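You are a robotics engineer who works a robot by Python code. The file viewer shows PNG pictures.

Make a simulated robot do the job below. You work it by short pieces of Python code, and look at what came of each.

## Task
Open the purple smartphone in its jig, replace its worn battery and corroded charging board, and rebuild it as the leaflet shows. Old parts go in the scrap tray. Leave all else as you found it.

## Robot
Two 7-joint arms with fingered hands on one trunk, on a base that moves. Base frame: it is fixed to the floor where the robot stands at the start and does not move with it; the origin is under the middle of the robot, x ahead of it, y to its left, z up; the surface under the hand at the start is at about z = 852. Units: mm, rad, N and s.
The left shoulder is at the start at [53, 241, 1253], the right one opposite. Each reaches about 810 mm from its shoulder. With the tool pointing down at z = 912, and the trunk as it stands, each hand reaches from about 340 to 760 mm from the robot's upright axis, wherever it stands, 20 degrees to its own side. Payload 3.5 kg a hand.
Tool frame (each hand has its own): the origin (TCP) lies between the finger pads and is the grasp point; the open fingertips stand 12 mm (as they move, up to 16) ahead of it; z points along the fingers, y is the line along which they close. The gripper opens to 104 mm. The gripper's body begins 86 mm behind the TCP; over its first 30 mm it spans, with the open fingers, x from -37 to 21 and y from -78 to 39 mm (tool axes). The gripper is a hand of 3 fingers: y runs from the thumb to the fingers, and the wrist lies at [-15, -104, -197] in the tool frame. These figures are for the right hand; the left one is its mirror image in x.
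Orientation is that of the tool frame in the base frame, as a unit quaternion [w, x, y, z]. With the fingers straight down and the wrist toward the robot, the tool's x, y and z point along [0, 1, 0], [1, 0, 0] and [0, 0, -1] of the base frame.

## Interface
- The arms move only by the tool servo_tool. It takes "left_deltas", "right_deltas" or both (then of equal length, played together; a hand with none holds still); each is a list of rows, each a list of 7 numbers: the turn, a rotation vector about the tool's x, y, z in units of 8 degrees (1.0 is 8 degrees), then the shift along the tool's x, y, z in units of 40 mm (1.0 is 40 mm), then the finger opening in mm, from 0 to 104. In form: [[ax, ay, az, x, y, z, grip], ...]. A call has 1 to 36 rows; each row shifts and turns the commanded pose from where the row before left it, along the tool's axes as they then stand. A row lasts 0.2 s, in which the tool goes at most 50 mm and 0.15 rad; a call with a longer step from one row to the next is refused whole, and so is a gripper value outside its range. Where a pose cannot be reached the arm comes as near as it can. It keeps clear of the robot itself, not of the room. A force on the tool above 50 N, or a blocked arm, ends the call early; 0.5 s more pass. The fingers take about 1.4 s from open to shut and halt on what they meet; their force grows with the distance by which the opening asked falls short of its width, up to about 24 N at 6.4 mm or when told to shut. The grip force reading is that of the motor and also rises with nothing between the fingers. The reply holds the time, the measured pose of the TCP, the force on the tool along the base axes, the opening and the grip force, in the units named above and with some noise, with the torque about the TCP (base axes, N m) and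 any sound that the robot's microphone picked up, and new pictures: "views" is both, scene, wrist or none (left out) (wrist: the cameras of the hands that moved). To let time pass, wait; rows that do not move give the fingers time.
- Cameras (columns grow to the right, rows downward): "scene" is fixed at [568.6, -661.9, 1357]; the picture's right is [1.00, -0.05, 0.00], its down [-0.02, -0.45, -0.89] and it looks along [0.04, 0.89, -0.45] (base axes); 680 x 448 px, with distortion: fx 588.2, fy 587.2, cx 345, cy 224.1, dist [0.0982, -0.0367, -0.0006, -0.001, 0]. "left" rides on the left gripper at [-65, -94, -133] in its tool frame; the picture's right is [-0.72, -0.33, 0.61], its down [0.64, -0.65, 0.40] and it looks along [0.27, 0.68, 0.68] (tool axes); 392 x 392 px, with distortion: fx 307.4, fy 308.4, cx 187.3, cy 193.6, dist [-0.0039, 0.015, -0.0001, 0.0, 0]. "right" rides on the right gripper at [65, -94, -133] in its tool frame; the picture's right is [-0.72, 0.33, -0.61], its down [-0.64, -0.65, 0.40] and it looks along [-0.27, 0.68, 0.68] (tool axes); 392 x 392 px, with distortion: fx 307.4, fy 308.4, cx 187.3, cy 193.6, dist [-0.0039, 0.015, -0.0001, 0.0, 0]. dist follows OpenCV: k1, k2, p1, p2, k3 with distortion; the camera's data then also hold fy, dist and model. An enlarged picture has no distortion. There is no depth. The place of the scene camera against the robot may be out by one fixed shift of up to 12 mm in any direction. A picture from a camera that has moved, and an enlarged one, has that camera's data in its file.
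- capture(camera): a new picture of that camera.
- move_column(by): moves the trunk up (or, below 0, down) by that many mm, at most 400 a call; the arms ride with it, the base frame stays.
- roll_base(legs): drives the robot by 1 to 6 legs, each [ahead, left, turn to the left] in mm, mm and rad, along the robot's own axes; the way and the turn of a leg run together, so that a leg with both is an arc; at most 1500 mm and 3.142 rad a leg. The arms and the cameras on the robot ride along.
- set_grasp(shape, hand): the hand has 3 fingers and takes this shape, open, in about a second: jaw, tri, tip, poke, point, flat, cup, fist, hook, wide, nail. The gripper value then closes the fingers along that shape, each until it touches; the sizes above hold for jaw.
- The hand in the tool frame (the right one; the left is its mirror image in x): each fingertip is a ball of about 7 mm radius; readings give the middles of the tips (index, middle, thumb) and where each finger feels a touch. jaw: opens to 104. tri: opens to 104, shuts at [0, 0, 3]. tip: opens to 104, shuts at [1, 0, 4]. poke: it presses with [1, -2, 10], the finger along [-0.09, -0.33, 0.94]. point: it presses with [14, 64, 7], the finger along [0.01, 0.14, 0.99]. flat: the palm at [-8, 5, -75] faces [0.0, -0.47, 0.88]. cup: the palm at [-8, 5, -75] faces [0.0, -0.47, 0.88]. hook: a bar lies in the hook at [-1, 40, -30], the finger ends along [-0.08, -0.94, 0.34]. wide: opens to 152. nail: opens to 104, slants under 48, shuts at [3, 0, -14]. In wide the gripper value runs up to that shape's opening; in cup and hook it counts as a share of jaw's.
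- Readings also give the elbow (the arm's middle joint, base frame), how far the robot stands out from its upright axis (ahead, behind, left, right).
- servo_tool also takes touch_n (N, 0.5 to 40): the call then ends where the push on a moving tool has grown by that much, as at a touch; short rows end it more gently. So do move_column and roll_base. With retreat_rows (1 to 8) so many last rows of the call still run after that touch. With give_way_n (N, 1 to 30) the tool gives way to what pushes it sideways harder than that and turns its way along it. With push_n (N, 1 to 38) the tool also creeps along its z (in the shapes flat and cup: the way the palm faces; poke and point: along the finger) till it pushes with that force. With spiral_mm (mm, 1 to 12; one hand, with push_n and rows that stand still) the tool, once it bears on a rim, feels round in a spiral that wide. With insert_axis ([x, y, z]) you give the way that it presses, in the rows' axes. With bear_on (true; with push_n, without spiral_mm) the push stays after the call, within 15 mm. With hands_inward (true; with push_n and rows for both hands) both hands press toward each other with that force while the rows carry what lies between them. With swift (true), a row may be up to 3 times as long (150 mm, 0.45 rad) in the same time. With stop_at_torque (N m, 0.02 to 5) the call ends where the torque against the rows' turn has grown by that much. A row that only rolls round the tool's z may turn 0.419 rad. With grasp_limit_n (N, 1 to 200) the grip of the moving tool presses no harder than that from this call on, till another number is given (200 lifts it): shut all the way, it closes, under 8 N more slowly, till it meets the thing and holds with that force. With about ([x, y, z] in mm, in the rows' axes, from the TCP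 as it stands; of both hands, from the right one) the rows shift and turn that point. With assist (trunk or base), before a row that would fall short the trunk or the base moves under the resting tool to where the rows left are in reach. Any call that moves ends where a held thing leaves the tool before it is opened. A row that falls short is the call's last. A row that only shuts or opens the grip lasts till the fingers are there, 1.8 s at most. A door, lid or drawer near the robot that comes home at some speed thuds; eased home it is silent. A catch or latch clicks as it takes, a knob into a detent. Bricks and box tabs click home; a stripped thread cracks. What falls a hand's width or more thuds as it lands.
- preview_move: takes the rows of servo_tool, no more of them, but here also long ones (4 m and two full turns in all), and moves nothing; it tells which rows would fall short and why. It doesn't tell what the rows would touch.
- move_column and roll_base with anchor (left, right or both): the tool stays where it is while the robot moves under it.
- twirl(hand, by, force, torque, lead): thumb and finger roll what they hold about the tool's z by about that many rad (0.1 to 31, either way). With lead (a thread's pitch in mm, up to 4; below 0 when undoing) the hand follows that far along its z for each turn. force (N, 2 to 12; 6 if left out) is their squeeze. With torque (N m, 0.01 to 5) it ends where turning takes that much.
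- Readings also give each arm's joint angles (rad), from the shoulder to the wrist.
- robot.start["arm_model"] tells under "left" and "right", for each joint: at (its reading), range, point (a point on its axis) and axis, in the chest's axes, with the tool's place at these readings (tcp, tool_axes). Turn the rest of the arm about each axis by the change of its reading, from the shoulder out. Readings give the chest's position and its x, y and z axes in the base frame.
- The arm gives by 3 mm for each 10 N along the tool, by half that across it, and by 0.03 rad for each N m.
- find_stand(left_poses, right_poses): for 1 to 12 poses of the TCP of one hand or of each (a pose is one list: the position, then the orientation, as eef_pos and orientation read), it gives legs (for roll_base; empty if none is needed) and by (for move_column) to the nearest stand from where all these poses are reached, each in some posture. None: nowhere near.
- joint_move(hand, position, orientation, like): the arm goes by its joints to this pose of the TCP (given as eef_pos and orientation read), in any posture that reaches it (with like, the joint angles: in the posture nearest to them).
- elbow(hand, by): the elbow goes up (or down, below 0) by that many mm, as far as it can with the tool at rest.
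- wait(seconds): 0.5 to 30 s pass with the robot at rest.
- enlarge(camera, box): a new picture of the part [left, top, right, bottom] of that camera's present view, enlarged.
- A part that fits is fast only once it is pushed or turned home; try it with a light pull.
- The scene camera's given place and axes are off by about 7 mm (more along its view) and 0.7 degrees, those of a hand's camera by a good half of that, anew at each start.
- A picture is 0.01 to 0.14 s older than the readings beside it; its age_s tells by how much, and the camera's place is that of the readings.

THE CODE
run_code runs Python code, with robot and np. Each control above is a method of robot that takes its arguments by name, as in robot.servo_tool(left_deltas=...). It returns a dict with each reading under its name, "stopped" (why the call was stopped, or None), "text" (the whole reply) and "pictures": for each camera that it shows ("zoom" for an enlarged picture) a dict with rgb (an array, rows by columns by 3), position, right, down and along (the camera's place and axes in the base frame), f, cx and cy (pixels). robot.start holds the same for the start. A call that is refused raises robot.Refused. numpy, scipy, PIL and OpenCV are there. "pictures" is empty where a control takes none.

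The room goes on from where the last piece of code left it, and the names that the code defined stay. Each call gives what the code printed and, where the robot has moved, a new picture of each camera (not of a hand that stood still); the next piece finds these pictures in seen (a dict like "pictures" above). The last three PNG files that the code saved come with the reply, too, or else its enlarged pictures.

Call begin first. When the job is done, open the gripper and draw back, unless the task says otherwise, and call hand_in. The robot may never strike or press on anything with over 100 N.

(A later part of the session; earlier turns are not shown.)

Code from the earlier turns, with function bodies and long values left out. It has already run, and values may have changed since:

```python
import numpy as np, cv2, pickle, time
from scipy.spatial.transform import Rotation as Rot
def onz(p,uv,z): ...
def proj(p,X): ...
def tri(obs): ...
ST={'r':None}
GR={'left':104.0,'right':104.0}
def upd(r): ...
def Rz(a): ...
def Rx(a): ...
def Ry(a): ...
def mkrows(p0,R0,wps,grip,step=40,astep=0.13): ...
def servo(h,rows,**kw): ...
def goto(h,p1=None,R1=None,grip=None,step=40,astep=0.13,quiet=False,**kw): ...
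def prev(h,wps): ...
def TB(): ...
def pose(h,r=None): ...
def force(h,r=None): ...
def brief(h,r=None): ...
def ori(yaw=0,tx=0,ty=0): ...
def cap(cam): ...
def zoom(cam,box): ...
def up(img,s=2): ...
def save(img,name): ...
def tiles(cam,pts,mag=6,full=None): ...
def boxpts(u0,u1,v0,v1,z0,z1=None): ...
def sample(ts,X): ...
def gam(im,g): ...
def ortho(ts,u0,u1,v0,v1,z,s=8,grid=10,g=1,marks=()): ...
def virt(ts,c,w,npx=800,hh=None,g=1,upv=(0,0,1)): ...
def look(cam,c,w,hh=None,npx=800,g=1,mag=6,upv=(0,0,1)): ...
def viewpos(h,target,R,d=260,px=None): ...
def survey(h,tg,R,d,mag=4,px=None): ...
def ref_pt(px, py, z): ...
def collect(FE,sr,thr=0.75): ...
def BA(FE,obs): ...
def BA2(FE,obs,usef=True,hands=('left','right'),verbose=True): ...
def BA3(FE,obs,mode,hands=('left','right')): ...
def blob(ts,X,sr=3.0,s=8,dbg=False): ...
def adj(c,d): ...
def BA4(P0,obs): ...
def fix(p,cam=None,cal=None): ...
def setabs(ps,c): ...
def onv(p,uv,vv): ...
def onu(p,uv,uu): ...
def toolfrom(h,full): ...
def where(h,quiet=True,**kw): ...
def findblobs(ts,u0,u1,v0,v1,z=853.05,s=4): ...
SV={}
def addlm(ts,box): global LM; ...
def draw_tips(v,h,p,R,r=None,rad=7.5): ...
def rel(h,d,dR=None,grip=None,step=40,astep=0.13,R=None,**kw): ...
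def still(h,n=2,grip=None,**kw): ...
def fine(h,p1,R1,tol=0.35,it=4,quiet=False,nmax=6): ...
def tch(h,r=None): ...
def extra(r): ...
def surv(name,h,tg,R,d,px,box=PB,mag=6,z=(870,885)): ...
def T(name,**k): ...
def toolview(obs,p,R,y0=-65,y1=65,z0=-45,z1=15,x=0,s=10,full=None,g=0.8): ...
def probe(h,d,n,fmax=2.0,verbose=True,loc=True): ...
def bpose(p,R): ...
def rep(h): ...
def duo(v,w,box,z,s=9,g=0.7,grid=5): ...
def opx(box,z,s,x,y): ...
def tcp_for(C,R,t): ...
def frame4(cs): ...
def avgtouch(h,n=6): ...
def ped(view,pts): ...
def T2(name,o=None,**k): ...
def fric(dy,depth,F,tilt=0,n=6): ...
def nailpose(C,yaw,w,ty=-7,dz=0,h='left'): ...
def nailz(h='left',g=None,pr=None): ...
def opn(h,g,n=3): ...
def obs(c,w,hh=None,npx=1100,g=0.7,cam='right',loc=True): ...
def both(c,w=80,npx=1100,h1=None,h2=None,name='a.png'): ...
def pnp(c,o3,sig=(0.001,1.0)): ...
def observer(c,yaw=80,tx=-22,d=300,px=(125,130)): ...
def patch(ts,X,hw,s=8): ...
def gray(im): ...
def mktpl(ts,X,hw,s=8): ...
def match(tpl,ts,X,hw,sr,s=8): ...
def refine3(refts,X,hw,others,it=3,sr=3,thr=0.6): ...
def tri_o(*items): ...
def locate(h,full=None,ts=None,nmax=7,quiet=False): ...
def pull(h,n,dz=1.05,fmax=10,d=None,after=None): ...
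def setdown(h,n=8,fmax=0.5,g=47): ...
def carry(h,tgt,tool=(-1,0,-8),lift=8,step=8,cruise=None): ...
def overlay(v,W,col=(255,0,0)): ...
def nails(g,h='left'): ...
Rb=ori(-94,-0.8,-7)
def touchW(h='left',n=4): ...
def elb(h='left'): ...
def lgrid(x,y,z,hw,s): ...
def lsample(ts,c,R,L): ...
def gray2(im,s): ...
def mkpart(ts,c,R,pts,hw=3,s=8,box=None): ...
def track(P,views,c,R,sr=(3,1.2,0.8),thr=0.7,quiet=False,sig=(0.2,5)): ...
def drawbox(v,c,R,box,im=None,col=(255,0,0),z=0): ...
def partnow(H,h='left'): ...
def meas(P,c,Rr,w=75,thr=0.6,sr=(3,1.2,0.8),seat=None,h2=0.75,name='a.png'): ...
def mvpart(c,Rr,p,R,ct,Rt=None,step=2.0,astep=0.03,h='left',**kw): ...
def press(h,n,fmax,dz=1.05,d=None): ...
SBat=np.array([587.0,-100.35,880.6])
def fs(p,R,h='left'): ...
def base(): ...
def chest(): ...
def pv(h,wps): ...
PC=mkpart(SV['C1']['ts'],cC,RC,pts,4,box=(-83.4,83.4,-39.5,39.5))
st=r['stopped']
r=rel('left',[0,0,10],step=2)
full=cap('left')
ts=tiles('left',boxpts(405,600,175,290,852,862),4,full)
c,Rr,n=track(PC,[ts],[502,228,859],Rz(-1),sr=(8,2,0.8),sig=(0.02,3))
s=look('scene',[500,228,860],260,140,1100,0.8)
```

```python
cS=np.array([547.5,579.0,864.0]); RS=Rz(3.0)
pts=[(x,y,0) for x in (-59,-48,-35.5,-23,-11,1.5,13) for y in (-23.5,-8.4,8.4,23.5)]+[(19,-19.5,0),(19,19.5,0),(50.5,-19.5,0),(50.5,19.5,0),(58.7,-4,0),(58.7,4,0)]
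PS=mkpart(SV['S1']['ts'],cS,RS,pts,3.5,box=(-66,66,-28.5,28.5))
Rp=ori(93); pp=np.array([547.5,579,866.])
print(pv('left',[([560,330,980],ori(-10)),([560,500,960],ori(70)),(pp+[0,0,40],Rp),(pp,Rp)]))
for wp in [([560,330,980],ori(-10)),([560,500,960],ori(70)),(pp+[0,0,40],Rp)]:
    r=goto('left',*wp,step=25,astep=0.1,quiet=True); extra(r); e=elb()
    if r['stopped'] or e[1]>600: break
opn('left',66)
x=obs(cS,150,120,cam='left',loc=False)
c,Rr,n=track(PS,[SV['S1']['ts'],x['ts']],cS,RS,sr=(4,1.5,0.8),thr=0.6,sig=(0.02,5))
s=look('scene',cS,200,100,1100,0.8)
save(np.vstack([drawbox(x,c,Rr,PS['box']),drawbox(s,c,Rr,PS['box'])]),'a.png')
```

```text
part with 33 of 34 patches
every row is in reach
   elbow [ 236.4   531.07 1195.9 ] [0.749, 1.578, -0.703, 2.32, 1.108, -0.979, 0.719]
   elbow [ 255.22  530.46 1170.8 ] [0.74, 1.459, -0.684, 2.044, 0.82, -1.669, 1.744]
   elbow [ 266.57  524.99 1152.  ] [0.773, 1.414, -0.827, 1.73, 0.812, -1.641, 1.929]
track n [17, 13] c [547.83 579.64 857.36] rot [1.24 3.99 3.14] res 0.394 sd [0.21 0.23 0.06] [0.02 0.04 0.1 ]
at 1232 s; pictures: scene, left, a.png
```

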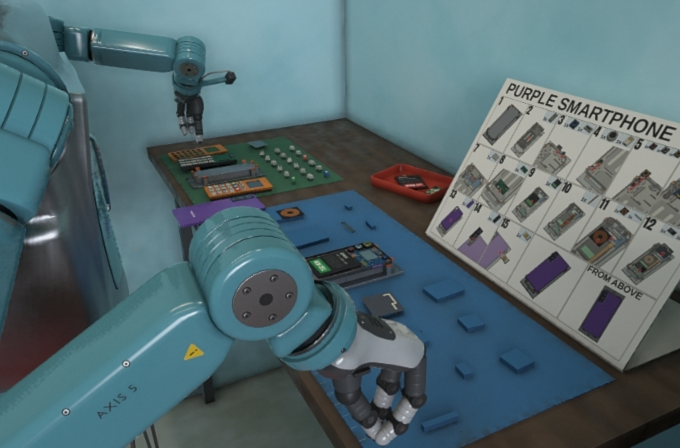

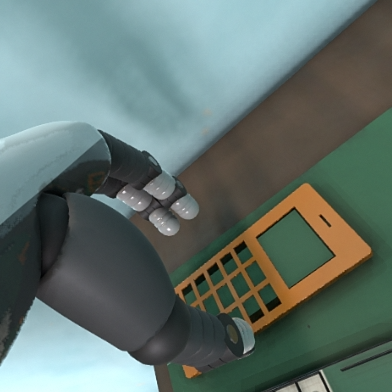

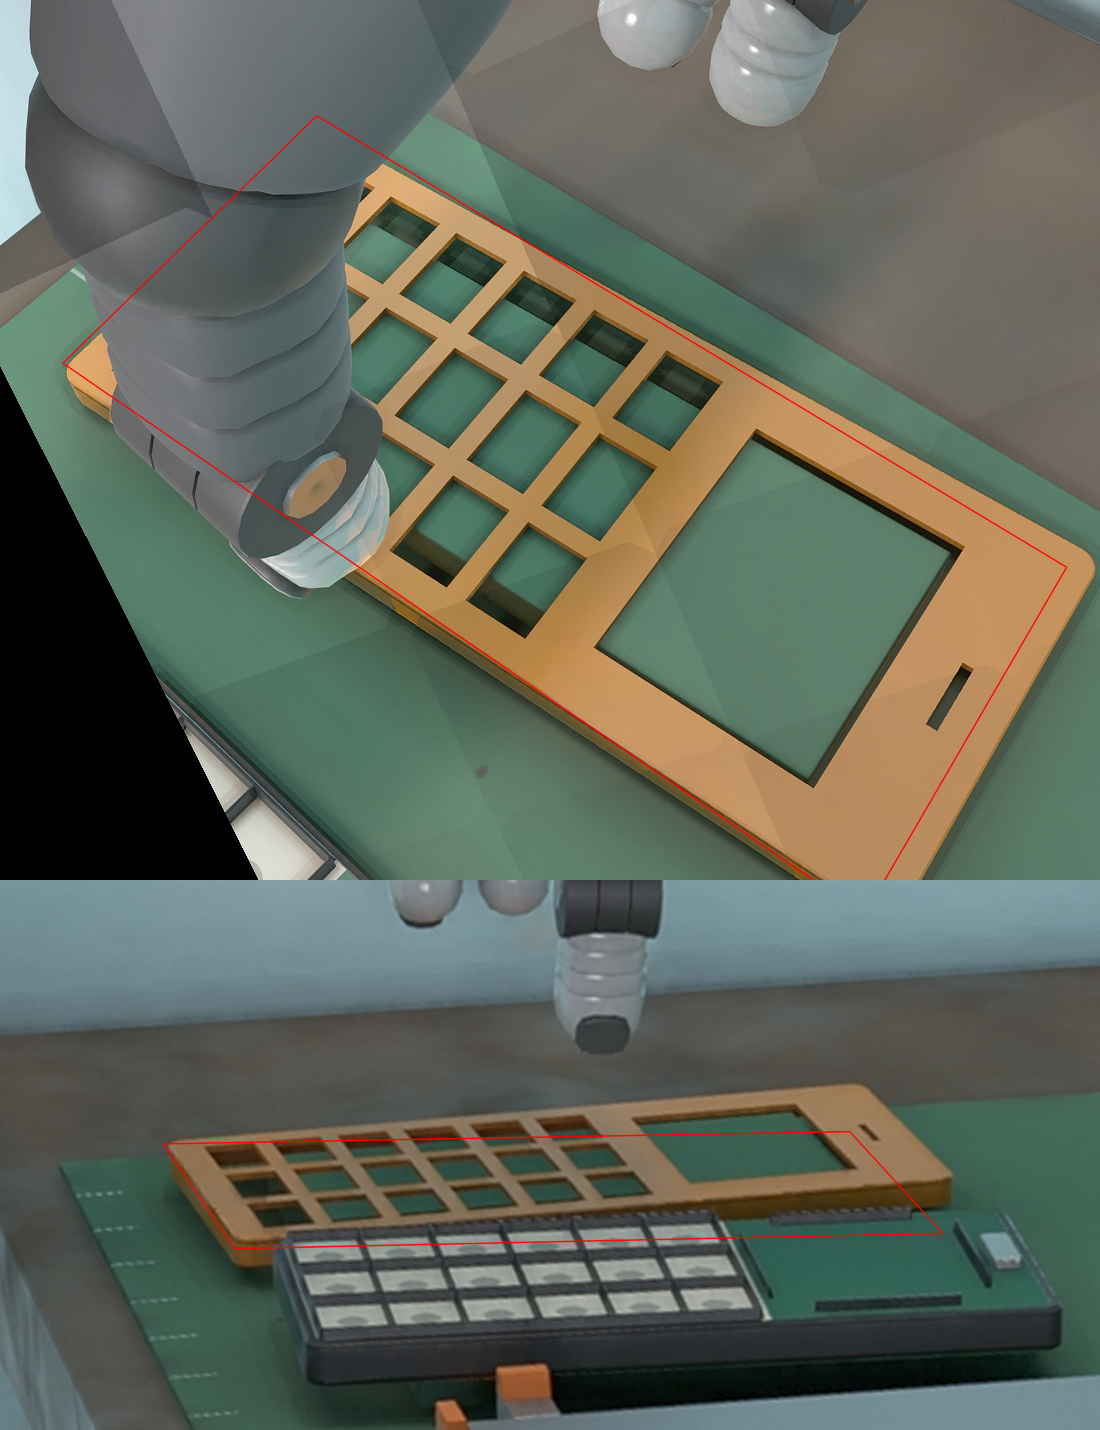

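```python
f0=SV['S1']['full']
for px,P in (((755,429),(565.6,600,866)),((964,549),(597,601.6,866)),((814,787),(599,562.3,866)),((594,648),(567.6,560.7,866))):
    print(tri_o((f0,P),(x,onz(x,[px],866))))
print(pose('left')[0]); save(x['rgb'][:200],'a.png')
```

```text
(array([567.49, 601.26, 858.91]), array([0.54, 0.54]))
(array([600.17, 603.26, 857.91]), array([0.44, 0.44]))
(array([602.2 , 562.76, 858.09]), array([0.43, 0.43]))
(array([569.73, 560.89, 858.38]), array([0.63, 0.63]))
[548.57 579.36 906.  ]
at 1232 s; pictures: a.png
```

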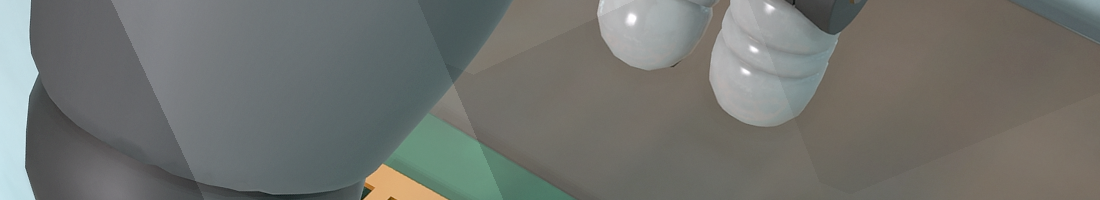

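```python
print(tri_o((f0,(561.8,541.5,866)),(x,onz(x,[(481,772)],866))))
s=look('scene',[490,570,858],70,40,1100,0.7); v=look('left',[600,570,858],70,50,1100,0.7); save(np.vstack([s['rgb'],v['rgb']]),'a.png')
```

```text
(array([566.49, 541.31, 849.3 ]), array([0.7, 0.7]))
at 1232 s; pictures: a.png
```

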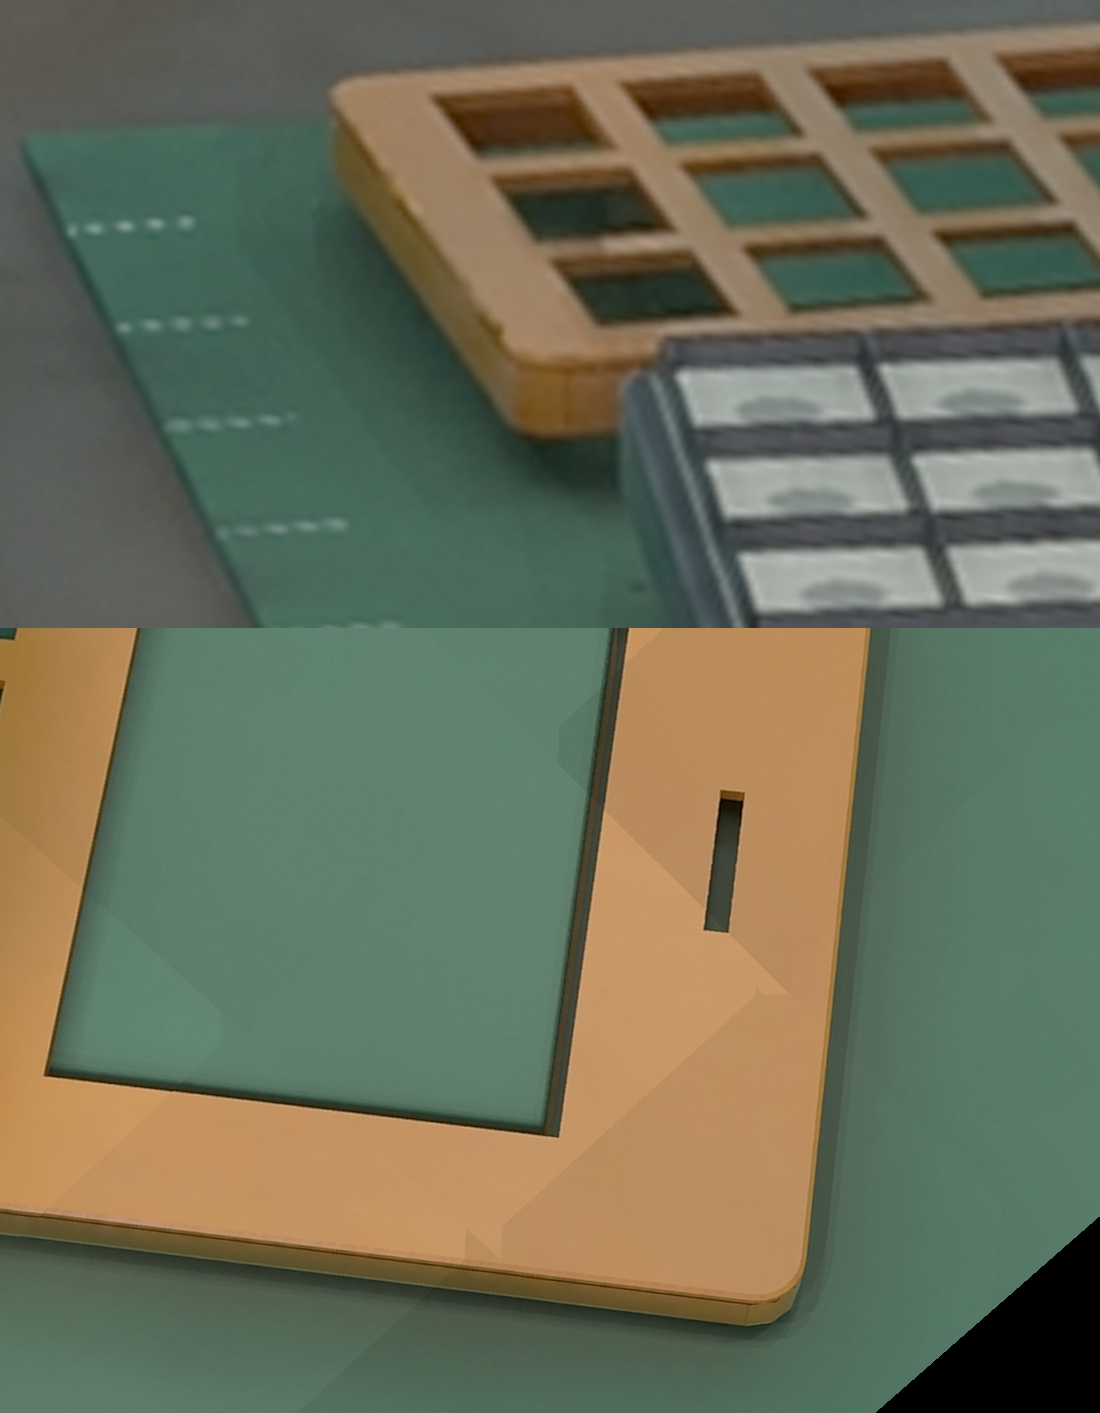

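```python
o=f0['position']; k=(o[2]-862.3)/(o[2]-866); cS=o+(np.array([547.5,579.0,866])-o)*k; print(cS,k)
pts=[(x_*k,y_*k,0) for x_ in (-59,-48,-35.5,-23,-11,1.5,13) for y_ in (-8.4,8.4)]+[(x_*k,y_*k,0) for x_,y_ in [(19,-19.5),(19,19.5),(50.5,-19.5),(50.5,19.5),(58.7,-4),(58.7,4)]]
PS=mkpart(SV['S1']['ts'],cS,RS,pts,3.5,box=(-66.9,66.9,-28.9,28.9))
W4=onz(x,[(755,429),(964,549),(814,787),(594,648)],860); print(W4.mean(0), cS+RS@np.array([35.4,0,0]))
c0=W4.mean(0)-RS@np.array([35.4,0,0])
c,Rr,n=track(PS,[x['ts']],c0,RS,sr=(2,1.2,0.8),thr=0.6,sig=(0.02,5))
save(drawbox(x,c,Rr,PS['box']),'a.png'); print(toolfrom('left',fix(x['ts'][0]))[0])
```

```text
[548.41 579.62 862.3 ] 1.0137589419896784
part with 19 of 20 patches
[584.93 580.74 860.  ] [583.76 581.47 862.3 ]
track n [14] c [549.94 577.64 861.92] rot [-0.31  0.04  2.91] res 0.036 sd [0.16 0.11 0.04] [0.04 0.05 0.11]
[547.22 579.21 907.15]
at 1232 s; pictures: a.png
```

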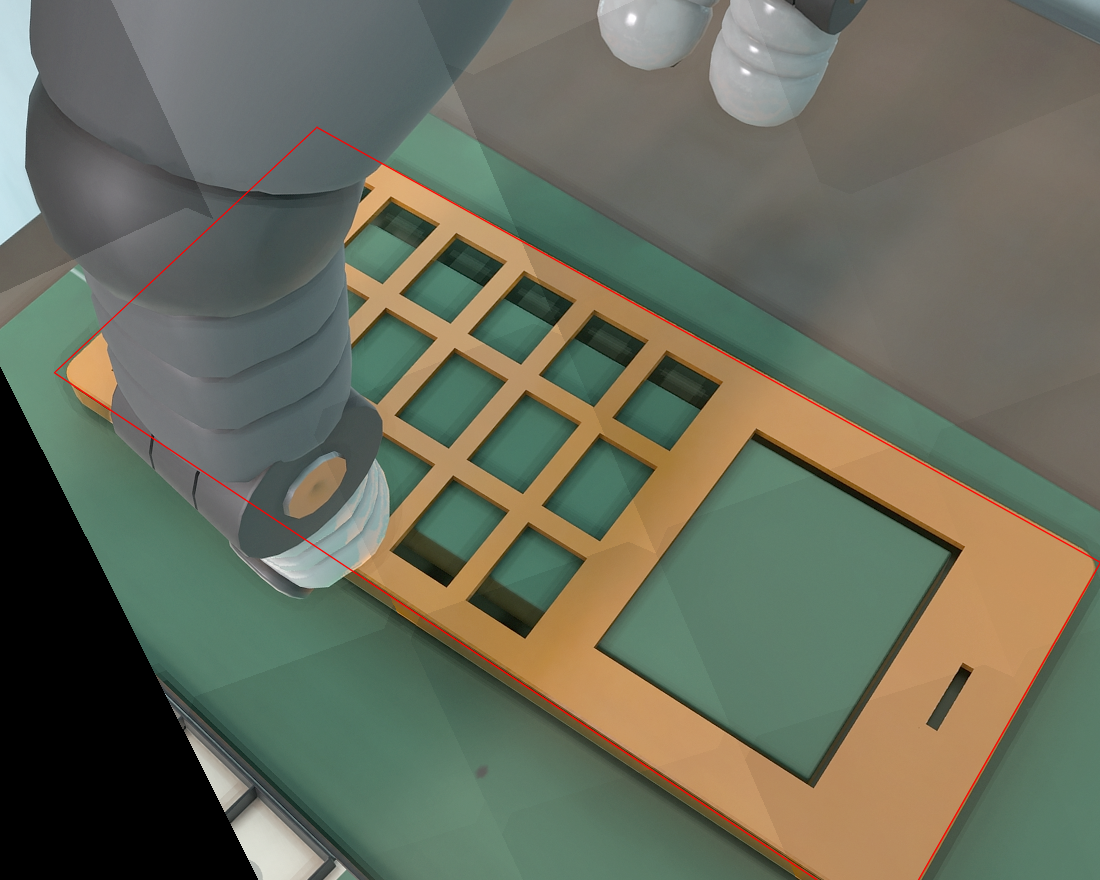

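```python
S_HOME=np.array([549.3,578.6,862.2])
p,R=pose('left'); rel('left',[2.7,-1.6,-37],R@Rx(1.0)@R.T,step=8); 
p,f=probe('left',[0,0,-1.3],8,0.6,loc=False); print(ST['r']['left_fingertips'])
r=still('left',5,grip=40,grasp_limit_n=4); avgtouch('left',2)
pull('left',2,dz=1.5,fmax=2); r=rel('left',[0,0,4],step=2); avgtouch('left',2)
x=obs(S_HOME+[0,0,5],150,120,cam='left',loc=False); s=look('scene',S_HOME,200,100,1100,0.8)
c,Rr,n=track(PS,[x['ts']],c+[0,0,6],Rr,sr=(3,1.2,0.8),thr=0.6,sig=(0.1,5))
save(np.vstack([drawbox(x,c,Rr,PS['box']),s['rgb']]),'a.png')
```

```text
0 [549.86 578.55 869.9 ] F [ 0.06 -0.08  0.55] gap 67.3 None
   1 [550.88 577.65 867.4 ] F [0.03 0.15 0.39] gap 67.3 None
   2 [551.65 577.19 865.5 ] F [-0.38  0.06  0.65] gap 67.3 None
[[-5.7, 40.0, 4.5], [11.2, 39.7, 4.1], [-0.4, -41.8, 2.7]]
   idx [-6.05 28.75  6.15] mid [11.3  29.55  6.25] th [ -0.4 -28.4   6.3] F [0.05 2.46 2.08] gap,gf [52.8   3.85] tips [ -6.1  34.    3.9   0.4 -34.4   2.9]
   left p [549.64 578.32 867.  ] F [0.32 3.08 1.73] gap 52.5 gf 3.9 [[-6.3, 28.6, 6.1], [11.6, 29.3, 5.9], [-0.8, -28.2, 6.2]]
   left p [550.05 579.23 869.5 ] F [0.08 3.29 1.44] gap 51.2 gf 4.2 [[-6.1, 30.3, 7.4], [11.1, 28.8, 8.0], [-0.3, -28.0, 8.3]]
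STOPPED: stopped in row 2 (left hand): the held thing left the tool; the commanded pose is now the measured one
   idx [-7.3  29.25 10.65] mid [13.95 29.05 12.2 ] th None F [-0.01  2.64  0.59] gap,gf [43.3  4.2] tips [ -5.7  28.5   3.5   0.  -27.9   3.6]
track n [12] c [550.18 577.6  864.14] rot [-0.32  0.02  2.94] res 0.045 sd [0.18 0.12 0.05] [0.05 0.07 0.12]
at 1244 s; pictures: scene, left, a.png
```

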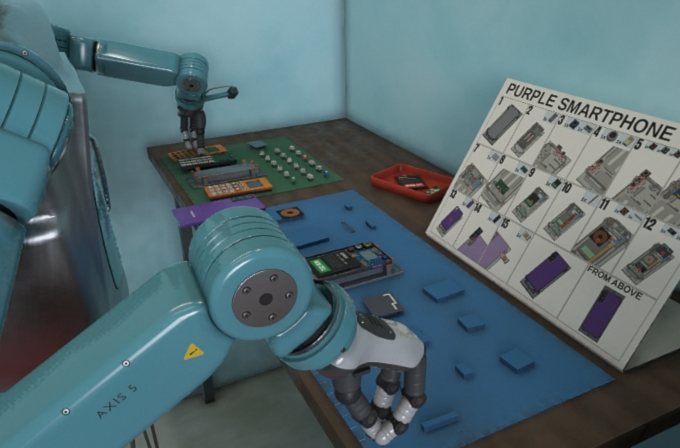

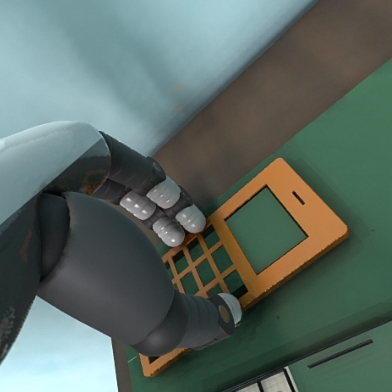

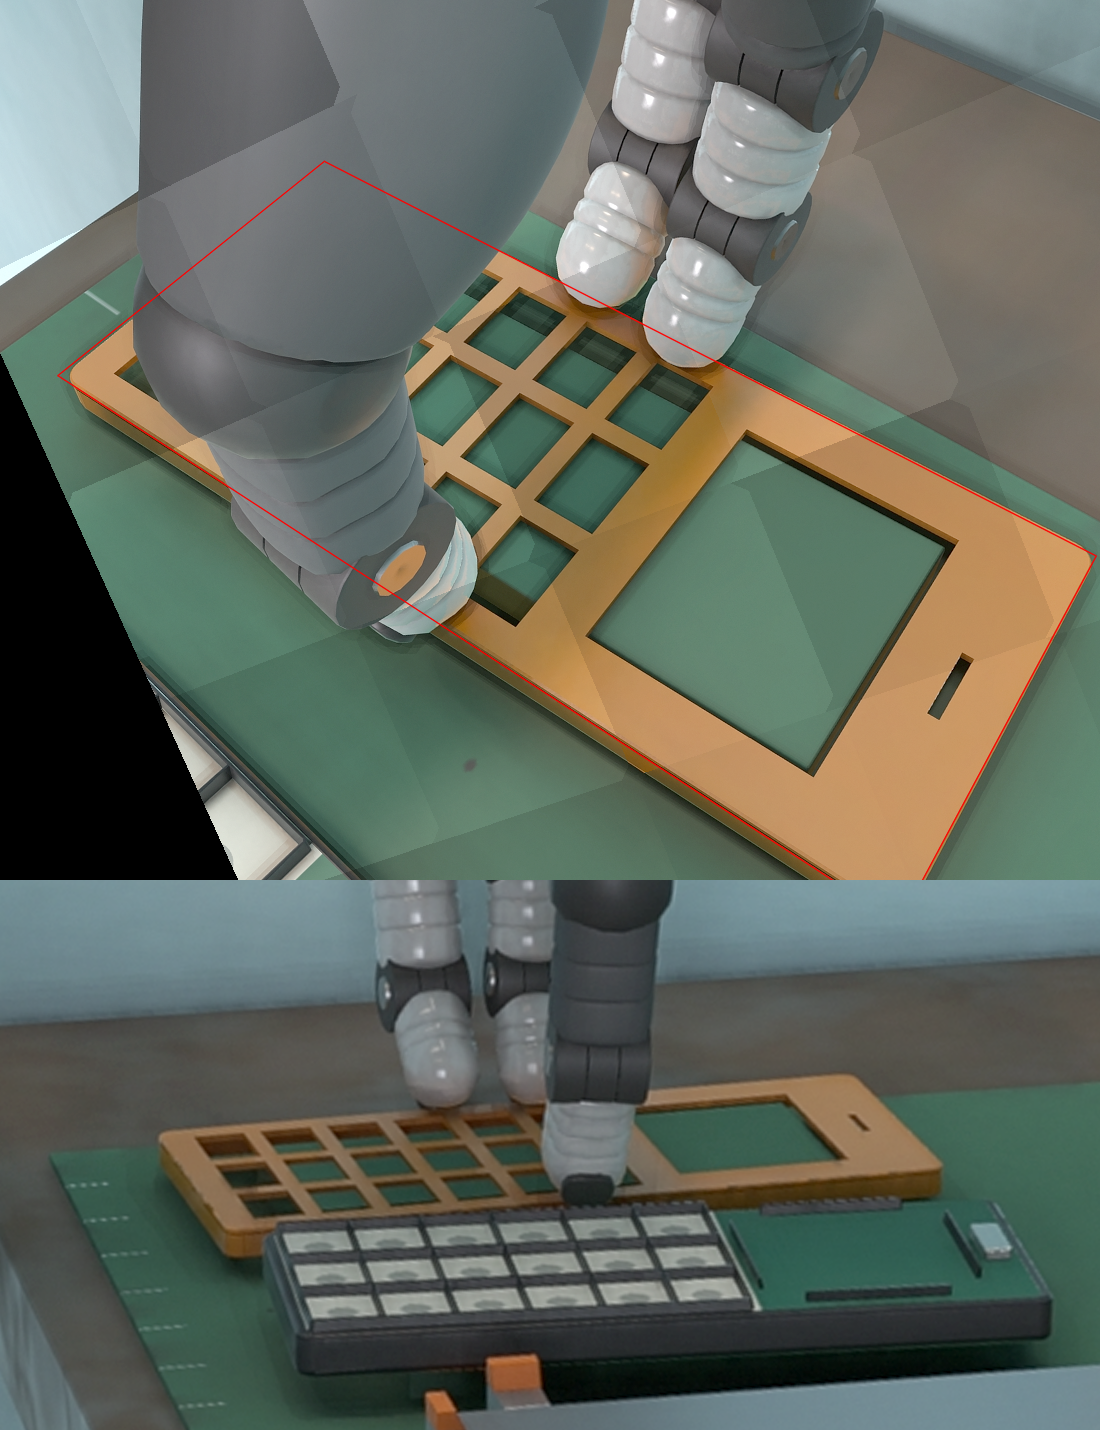

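```python
opn('left',66); rel('left',[0,0,50],step=10); rep('left')
for wp in [([560,500,960],ori(70)),([600,330,980],ori(0))]:
    r=goto('left',*wp,step=25,astep=0.1,quiet=True); extra(r); e=elb()
r=upd(robot.set_grasp(shape='poke',hand='left')); GR['left']=104; print(r['left_fingertips'],r['left_finger_gap'])
# near rim of the tray at about (845,165), rim top 871
tip=np.array([-1,-2,10.]); Rt=ori(15,-10,0)
tg=np.array([828,160,862.]); pt=tg-Rt@tip
print(pv('left',[(pt+[-20,0,50],Rt),(pt,Rt),(pt+[25,8,0],Rt)]))
```

```text
left p [550.26 577.27 922.8 ] F [0.  0.  0.3] gap 64.7 gf 0.2 None
   elbow [ 257.29  526.56 1170.3 ] [0.806, 1.471, -0.756, 2.049, 0.829, -1.663, 1.751]
   elbow [ 283.07  523.12 1152.5 ] [0.862, 1.367, -0.712, 2.222, 0.997, -1.234, 0.836]
[[-0.6, 5.9, 5.1], [8.9, -2.6, -40.5], [-11.2, 0.6, -38.9]] 0.0
every row is in reach
at 1253 s; pictures: scene, left
```

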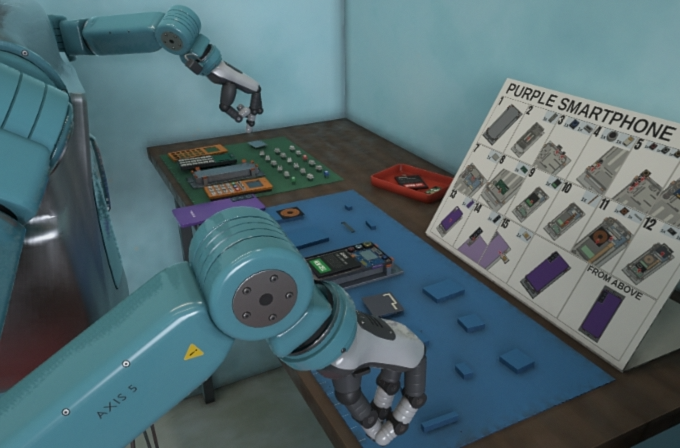

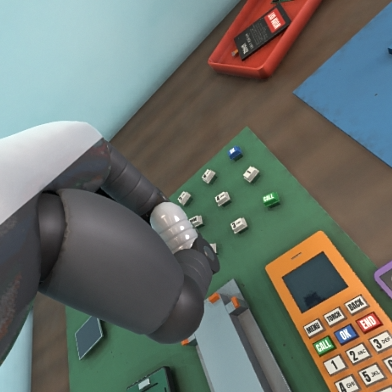

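```python
ball=np.array([-0.6,5.9,5.1]); pt=np.array([826,154,866.])-Rt@ball
goto('left',pt+[-20,0,50],Rt,step=25,quiet=True); goto('left',pt,Rt,step=10); elb()
s0=look('scene',[880,140,865],200,110,900,0.8)
p,f=probe('left',[1.88,0.68,0],9,3.0,loc=False)
s1=look('scene',[880,140,865],200,110,900,0.8)
rel('left',[-15,-5,0],step=5); rel('left',[0,0,50],step=15)
save(np.vstack([s0['rgb'],s1['rgb']]),'a.png')
```

```text
left err [1.4 1.8 0.6] rot [-0.06 -0.39 -0.13]
   elbow [ 460.69  307.07 1041.4 ] [1.107, 0.333, -1.038, 1.244, 0.222, -1.215, 1.105]
   0 [822.49 155.29 869.8 ] F [-0.13 -0.11  0.04] gap 0.0 None
   1 [822.97 155.62 870.1 ] F [-0.12 -0.15  0.32] gap 0.0 None
   2 [825.61 155.86 869.5 ] F [-0.06 -0.53  0.29] gap 0.0 None
   3 [827.36 156.82 871.7 ] F [-0.17 -0.31  0.26] gap 0.0 None
   4 [828.27 158.83 870.7 ] F [ 0.02 -0.22  0.14] gap 0.0 None
   5 [831.87 159.28 870.2 ] F [-0.29 -0.16  0.01] gap 0.0 None
   6 [833.07 159.51 869.3 ] F [-0.08 -0.26 -0.22] gap 0.0 None
   7 [833.78 159.85 870.4 ] F [-0.03 -0.15 -0.1 ] gap 0.0 None
   8 [836.92 159.52 868.  ] F [-0.21 -0.1   0.03] gap 0.0 None
at 1271 s; pictures: scene, left, a.png
```

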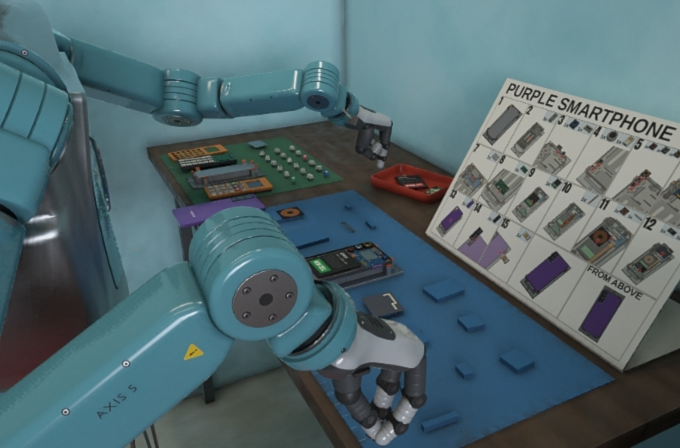

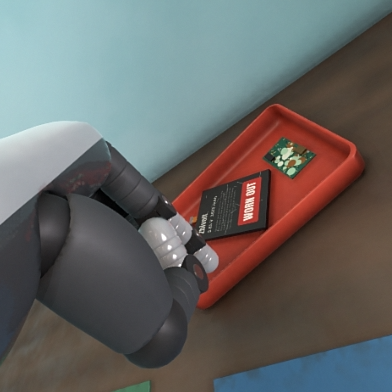

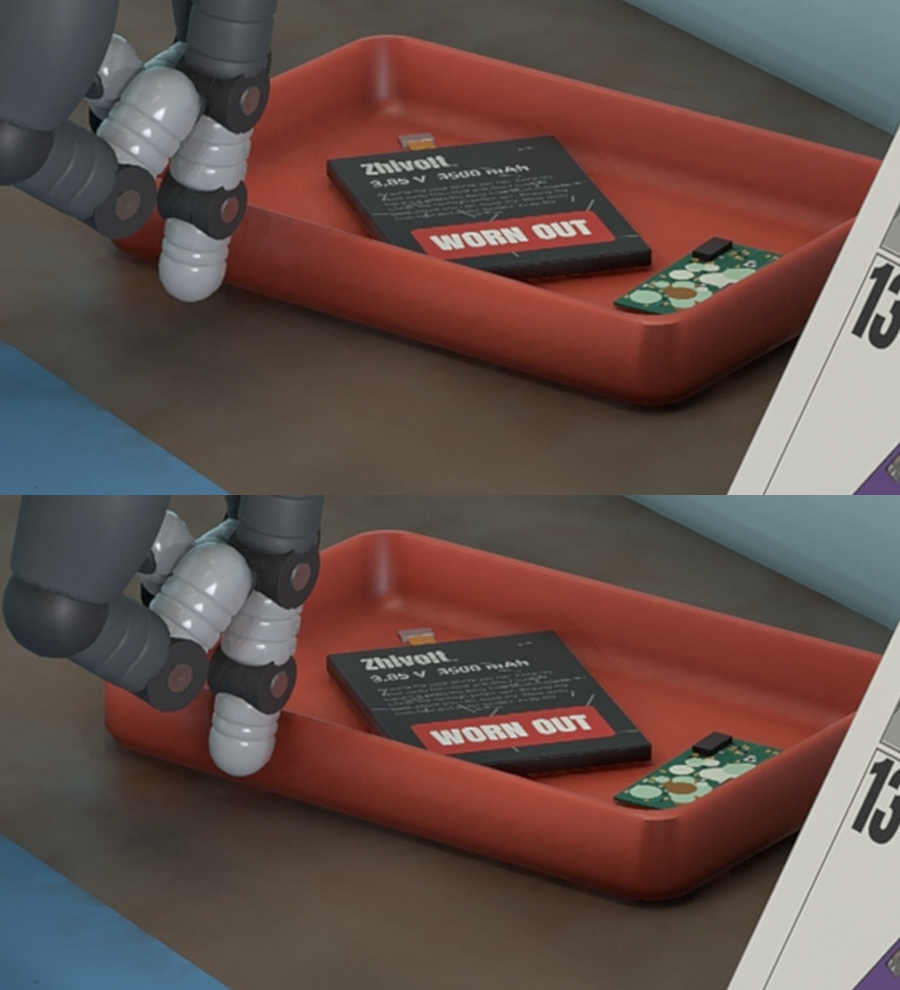

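```python
goto('left',[834,159.5,870],Rt,step=8,quiet=True)
p,f=probe('left',[1.88,0.68,0],10,3.0,loc=False)
s1=look('scene',[880,140,865],200,110,900,0.8)
rel('left',[-15,-5,0],step=5); rel('left',[0,0,50],step=15)
save(np.vstack([s0['rgb'],s1['rgb']]),'a.png')
```

```text
0 [836.59 162.42 869.9 ] F [-0.12 -0.39 -0.04] gap 0.0 None
   1 [836.92 162.92 870.8 ] F [-0.34 -0.42 -0.05] gap 0.0 None
   2 [838.92 163.45 871.6 ] F [-0.47 -0.01 -0.13] gap 0.0 None
   3 [841.21 163.18 869.2 ] F [-0.33 -0.38 -0.12] gap 0.0 None
   4 [843.53 164.43 870.9 ] F [-0.06 -0.29 -0.16] gap 0.0 None
   5 [844.86 166.14 870.4 ] F [-0.01 -0.26  0.2 ] gap 0.0 None
   6 [845.71 166.08 871.8 ] F [-0.29 -0.07 -0.35] gap 0.0 None
   7 [849.58 166.63 871.1 ] F [-0.43  0.03 -0.13] gap 0.0 None
   8 [849.2  167.24 871.5 ] F [-0.19 -0.18  0.38] gap 0.0 None
   9 [851.98 168.29 871.2 ] F [-0.47 -0.25 -0.26] gap 0.0 None
at 1288 s; pictures: scene, left, a.png
```

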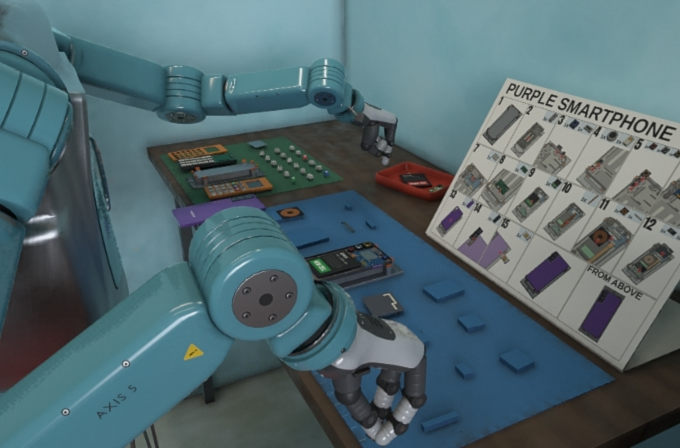

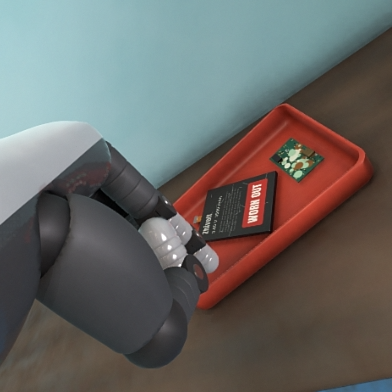

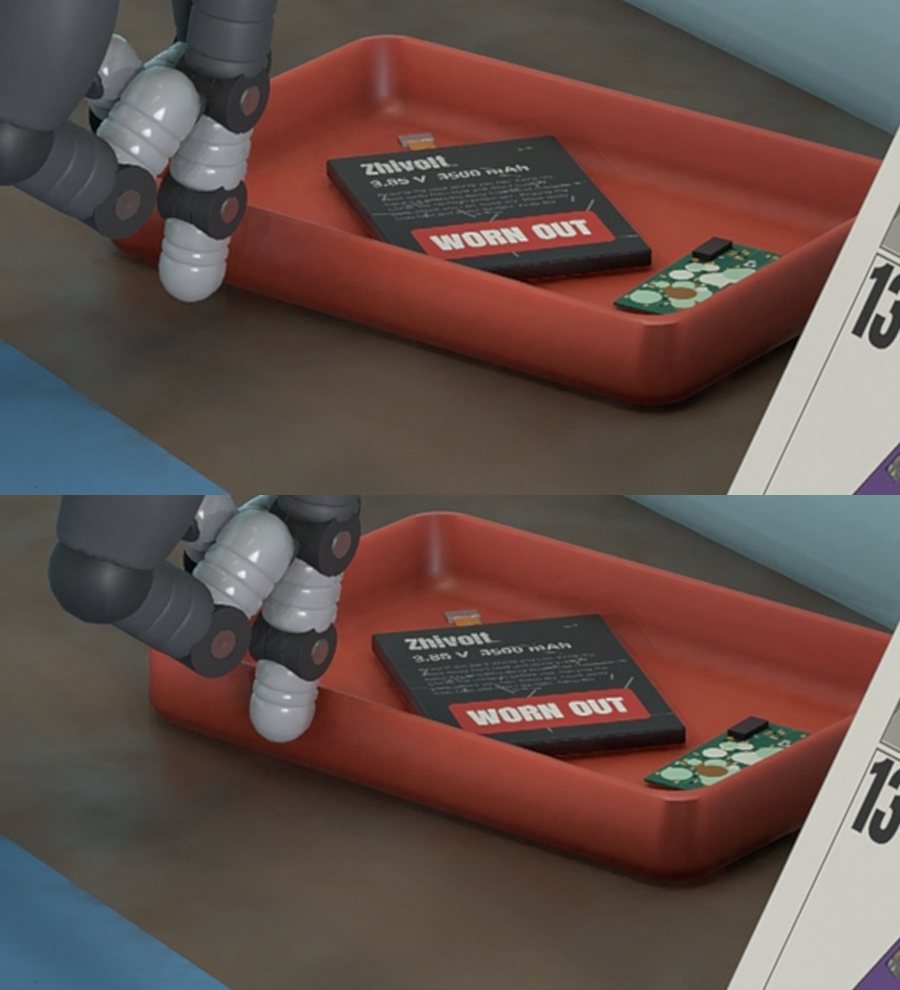

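```python
TRAY_HOME=(np.array([908.6,156.4,852.]),110.0)
b,hd=base(); goto('right',b+[330,-440,1090],ori(10),step=30,quiet=True); elb('right')
rel('left',[-40,0,110],step=25)
r=upd(robot.roll_base(legs=[[50,-40,0]])); extra(r); print(base())
r=upd(robot.move_column(by=-90)); extra(r); print(chest()[0]); rep('right'); elb('right'); elb()
r=upd(robot.set_grasp(shape='nail',hand='left')); GR['left']=104; opn('left',44)
tg=[925,160,858]; Rs3=ori(-10,18,-8)
print(pv('left',[(viewpos('left',tg,Rs3,290,(275,150)),Rs3)]))
goto('left',viewpos('left',tg,Rs3,290,(275,150)),Rs3,step=25,astep=0.1); elb(); upd(robot.wait(seconds=0.5))
full=cap('left'); ts=tiles('left',boxpts(835,1015,60,265,852,872),4,full); SV['TR1']=dict(full=full,ts=ts); print(full['position'])
save(np.hstack([ortho(ts,830,1020,60,270,871,s=3.5,grid=20,g=0.8),ortho(ts,830,1020,60,270,858,s=3.5,grid=20,g=0.8)]),'a.png')
```

```text
elbow [ 177.44 -533.19 1095.3 ] [-0.284, 1.133, 1.122, 2.269, 1.522, -1.688, 0.168]
(array([190.06, -50.56,   0.  ]), np.float64(0.0007062930599843753))
[ 269.46  -50.71 1107.5 ]
   right p [ 520.77 -490.78 1001.9 ] F [-0.83  0.59  0.7 ] gap 0.0 gf 23.8 None
   elbow [ 270.59 -559.98  965.7 ] [0.0, 1.012, 1.121, 2.327, 1.531, -1.906, 0.15]
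   elbow [542.1  245.64 944.  ] [1.155, 0.246, -0.548, 1.684, 0.119, -1.763, 0.726]
every row is in reach
left err [-0.36 -1.32  1.19] rot [ 0.19  0.03 -0.07]
   elbow [ 583.    274.88 1085.6 ] [1.641, 0.321, -0.365, 0.628, 0.637, -1.695, -0.117]
[ 827.21  216.8  1121.59]
at 1300 s; pictures: scene, right, left, a.png
```

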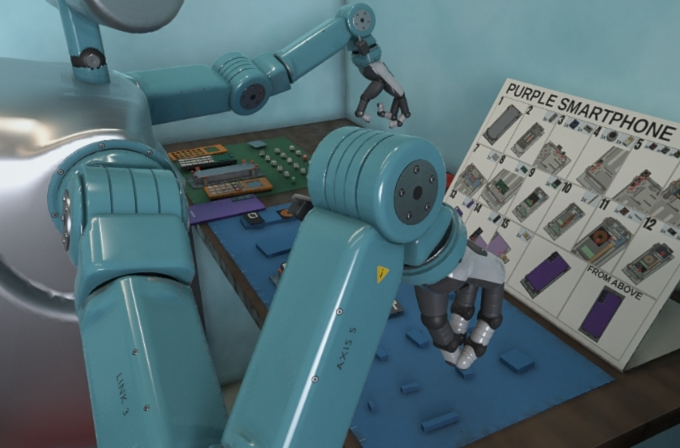

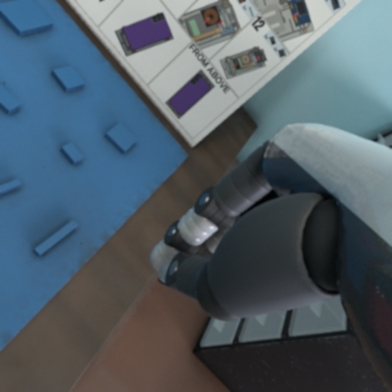

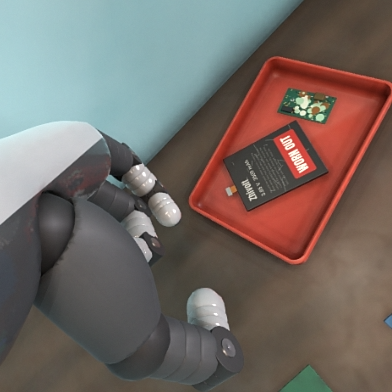

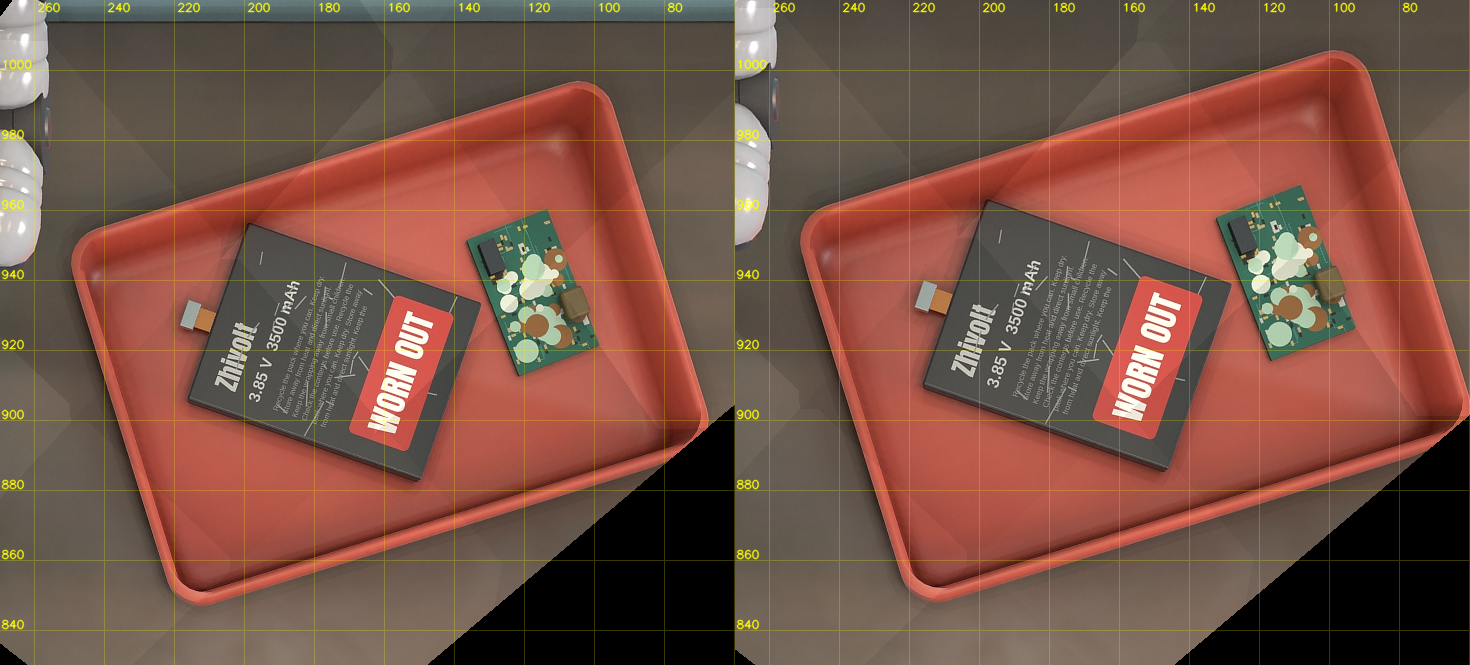

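```python
opn('right',30)
pts=[(x,y,0) for x in (-26,-21,-16,-3,2,7,13,17,24,28) for y in np.arange(-20,21,5)]
POB=mkpart(SV['P10']['ts'],SBat,np.eye(3),pts,3.5,box=(-36.75,36.75,-27.8,27.8))
pts=[(x,y,0) for x in np.arange(-9.5,10,3.8) for y in np.arange(-18.5,19,3.7) if not(x<-2.5 and -1<y<16.5) and not(x>2.5 and y<-5.5)]
POBd=mkpart(SV['P7']['ts'],np.array([528.87,-108.53,876.7]),np.eye(3),pts,3,box=(-13,13,-22,22))
c,Rr,n=track(POB,[SV['TR1']['ts']],[923.5,172,858.8],Rz(70.5),sr=(4,1.5,0.8),thr=0.6,sig=(0.02,3))
cD,RD_,n=track(POBd,[SV['TR1']['ts']],[943,112,855],Rz(109),sr=(4,1.5,0.8),thr=0.6,sig=(0.02,3))
def see(P,c,Rr,w=100,h='left',sr=(3,1.2,0.8),sig=(0.05,5),quiet=False,hf=0.8):
    x=obs(c,w,w*hf,cam=h,loc=False); c,Rr,n=track(P,[x['ts']],c,Rr,sr=sr,thr=0.6,sig=sig,quiet=quiet)
    p,R=toolfrom(h,fix(x['ts'][0])); save(drawbox(x,c,Rr,P['box']),'a.png'); return c,Rr,p,R,n
def align(P,c,Rr,t,Rrel,w=100,it=3,tol=0.45,h='left'):
    for i in range(it+1):
        c,Rr,p,R,n=see(P,c,Rr,w,h,quiet=True)
        if n is None: return c,Rr,None
        Y=Rz(np.degrees(np.arctan2(Rr[1,0],Rr[0,0]))); p1=c+Y@np.array(t,float); R1=Y@Rrel
        e=p1-p; er=np.degrees(Rot.from_matrix(R1@R.T).as_rotvec()); print(' align',n,'e',e,'er',er)
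        if (np.abs(e).max()<tol and np.abs(er).max()<0.6) or i==it: break
        servo(h,mkrows(p,R,[(p1,R1)],GR[h],step=8)+[[0,0,0,0,0,0,GR[h]]])
    return c,Rr,e
Y=Rz(70.5); tb=np.array([-3.5,-1.1,-8.0])
goto('left',c+Y@tb+[0,0,45],Y@Rb,step=20,astep=0.1); elb(); opn('left',51.5)
goto('left',c+Y@tb+[0,0,22],Y@Rb,step=10)
c,Rr,e=align(POB,c,Rr,tb+[0,0,5],Rb); elb(); rep('left')
```

```text
part with 72 of 90 patches
part with 48 of 48 patches
track n [72] c [923.67 172.63 860.63] rot [ 0.08 -0.21 70.87] res 0.008 sd [0.07 0.07 0.02] [0.03 0.01 0.08]
track n [48] c [942.68 111.99 856.77] rot [ -0.07   0.02 111.07] res 0.013 sd [0.14 0.12 0.05] [0.09 0.08 0.21]
left err [0.91 1.33 0.57] rot [0.11 0.19 0.32]
   elbow [ 573.48  252.4  1014.8 ] [1.395, 0.243, -0.305, 0.822, 0.716, -1.356, -0.281]
left err [-0.06 -1.31  0.67] rot [-0.25 -0.21 -0.22]
 align [15] e [  0.03   0.94 -16.65] er [0.15 0.21 1.51]
 align [60] e [-0.65  0.24 -0.68] er [ 0.18  0.22 -1.17]
 align [62] e [ 0.55 -0.16  0.02] er [-0.06 -0.26  0.16]
 align [60] e [ 0.45 -0.05 -0.05] er [-0.05 -0.26  0.13]
   elbow [566.88 251.88 993.8 ] [1.325, 0.237, -0.302, 0.806, 0.716, -1.279, -0.314]
   left p [923.33 170.25 856.8 ] F [ 0.76 -0.02 -0.4 ] gap 52.3 gf 0.1 None
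at 1307 s; pictures: scene, right, left, a.png
```

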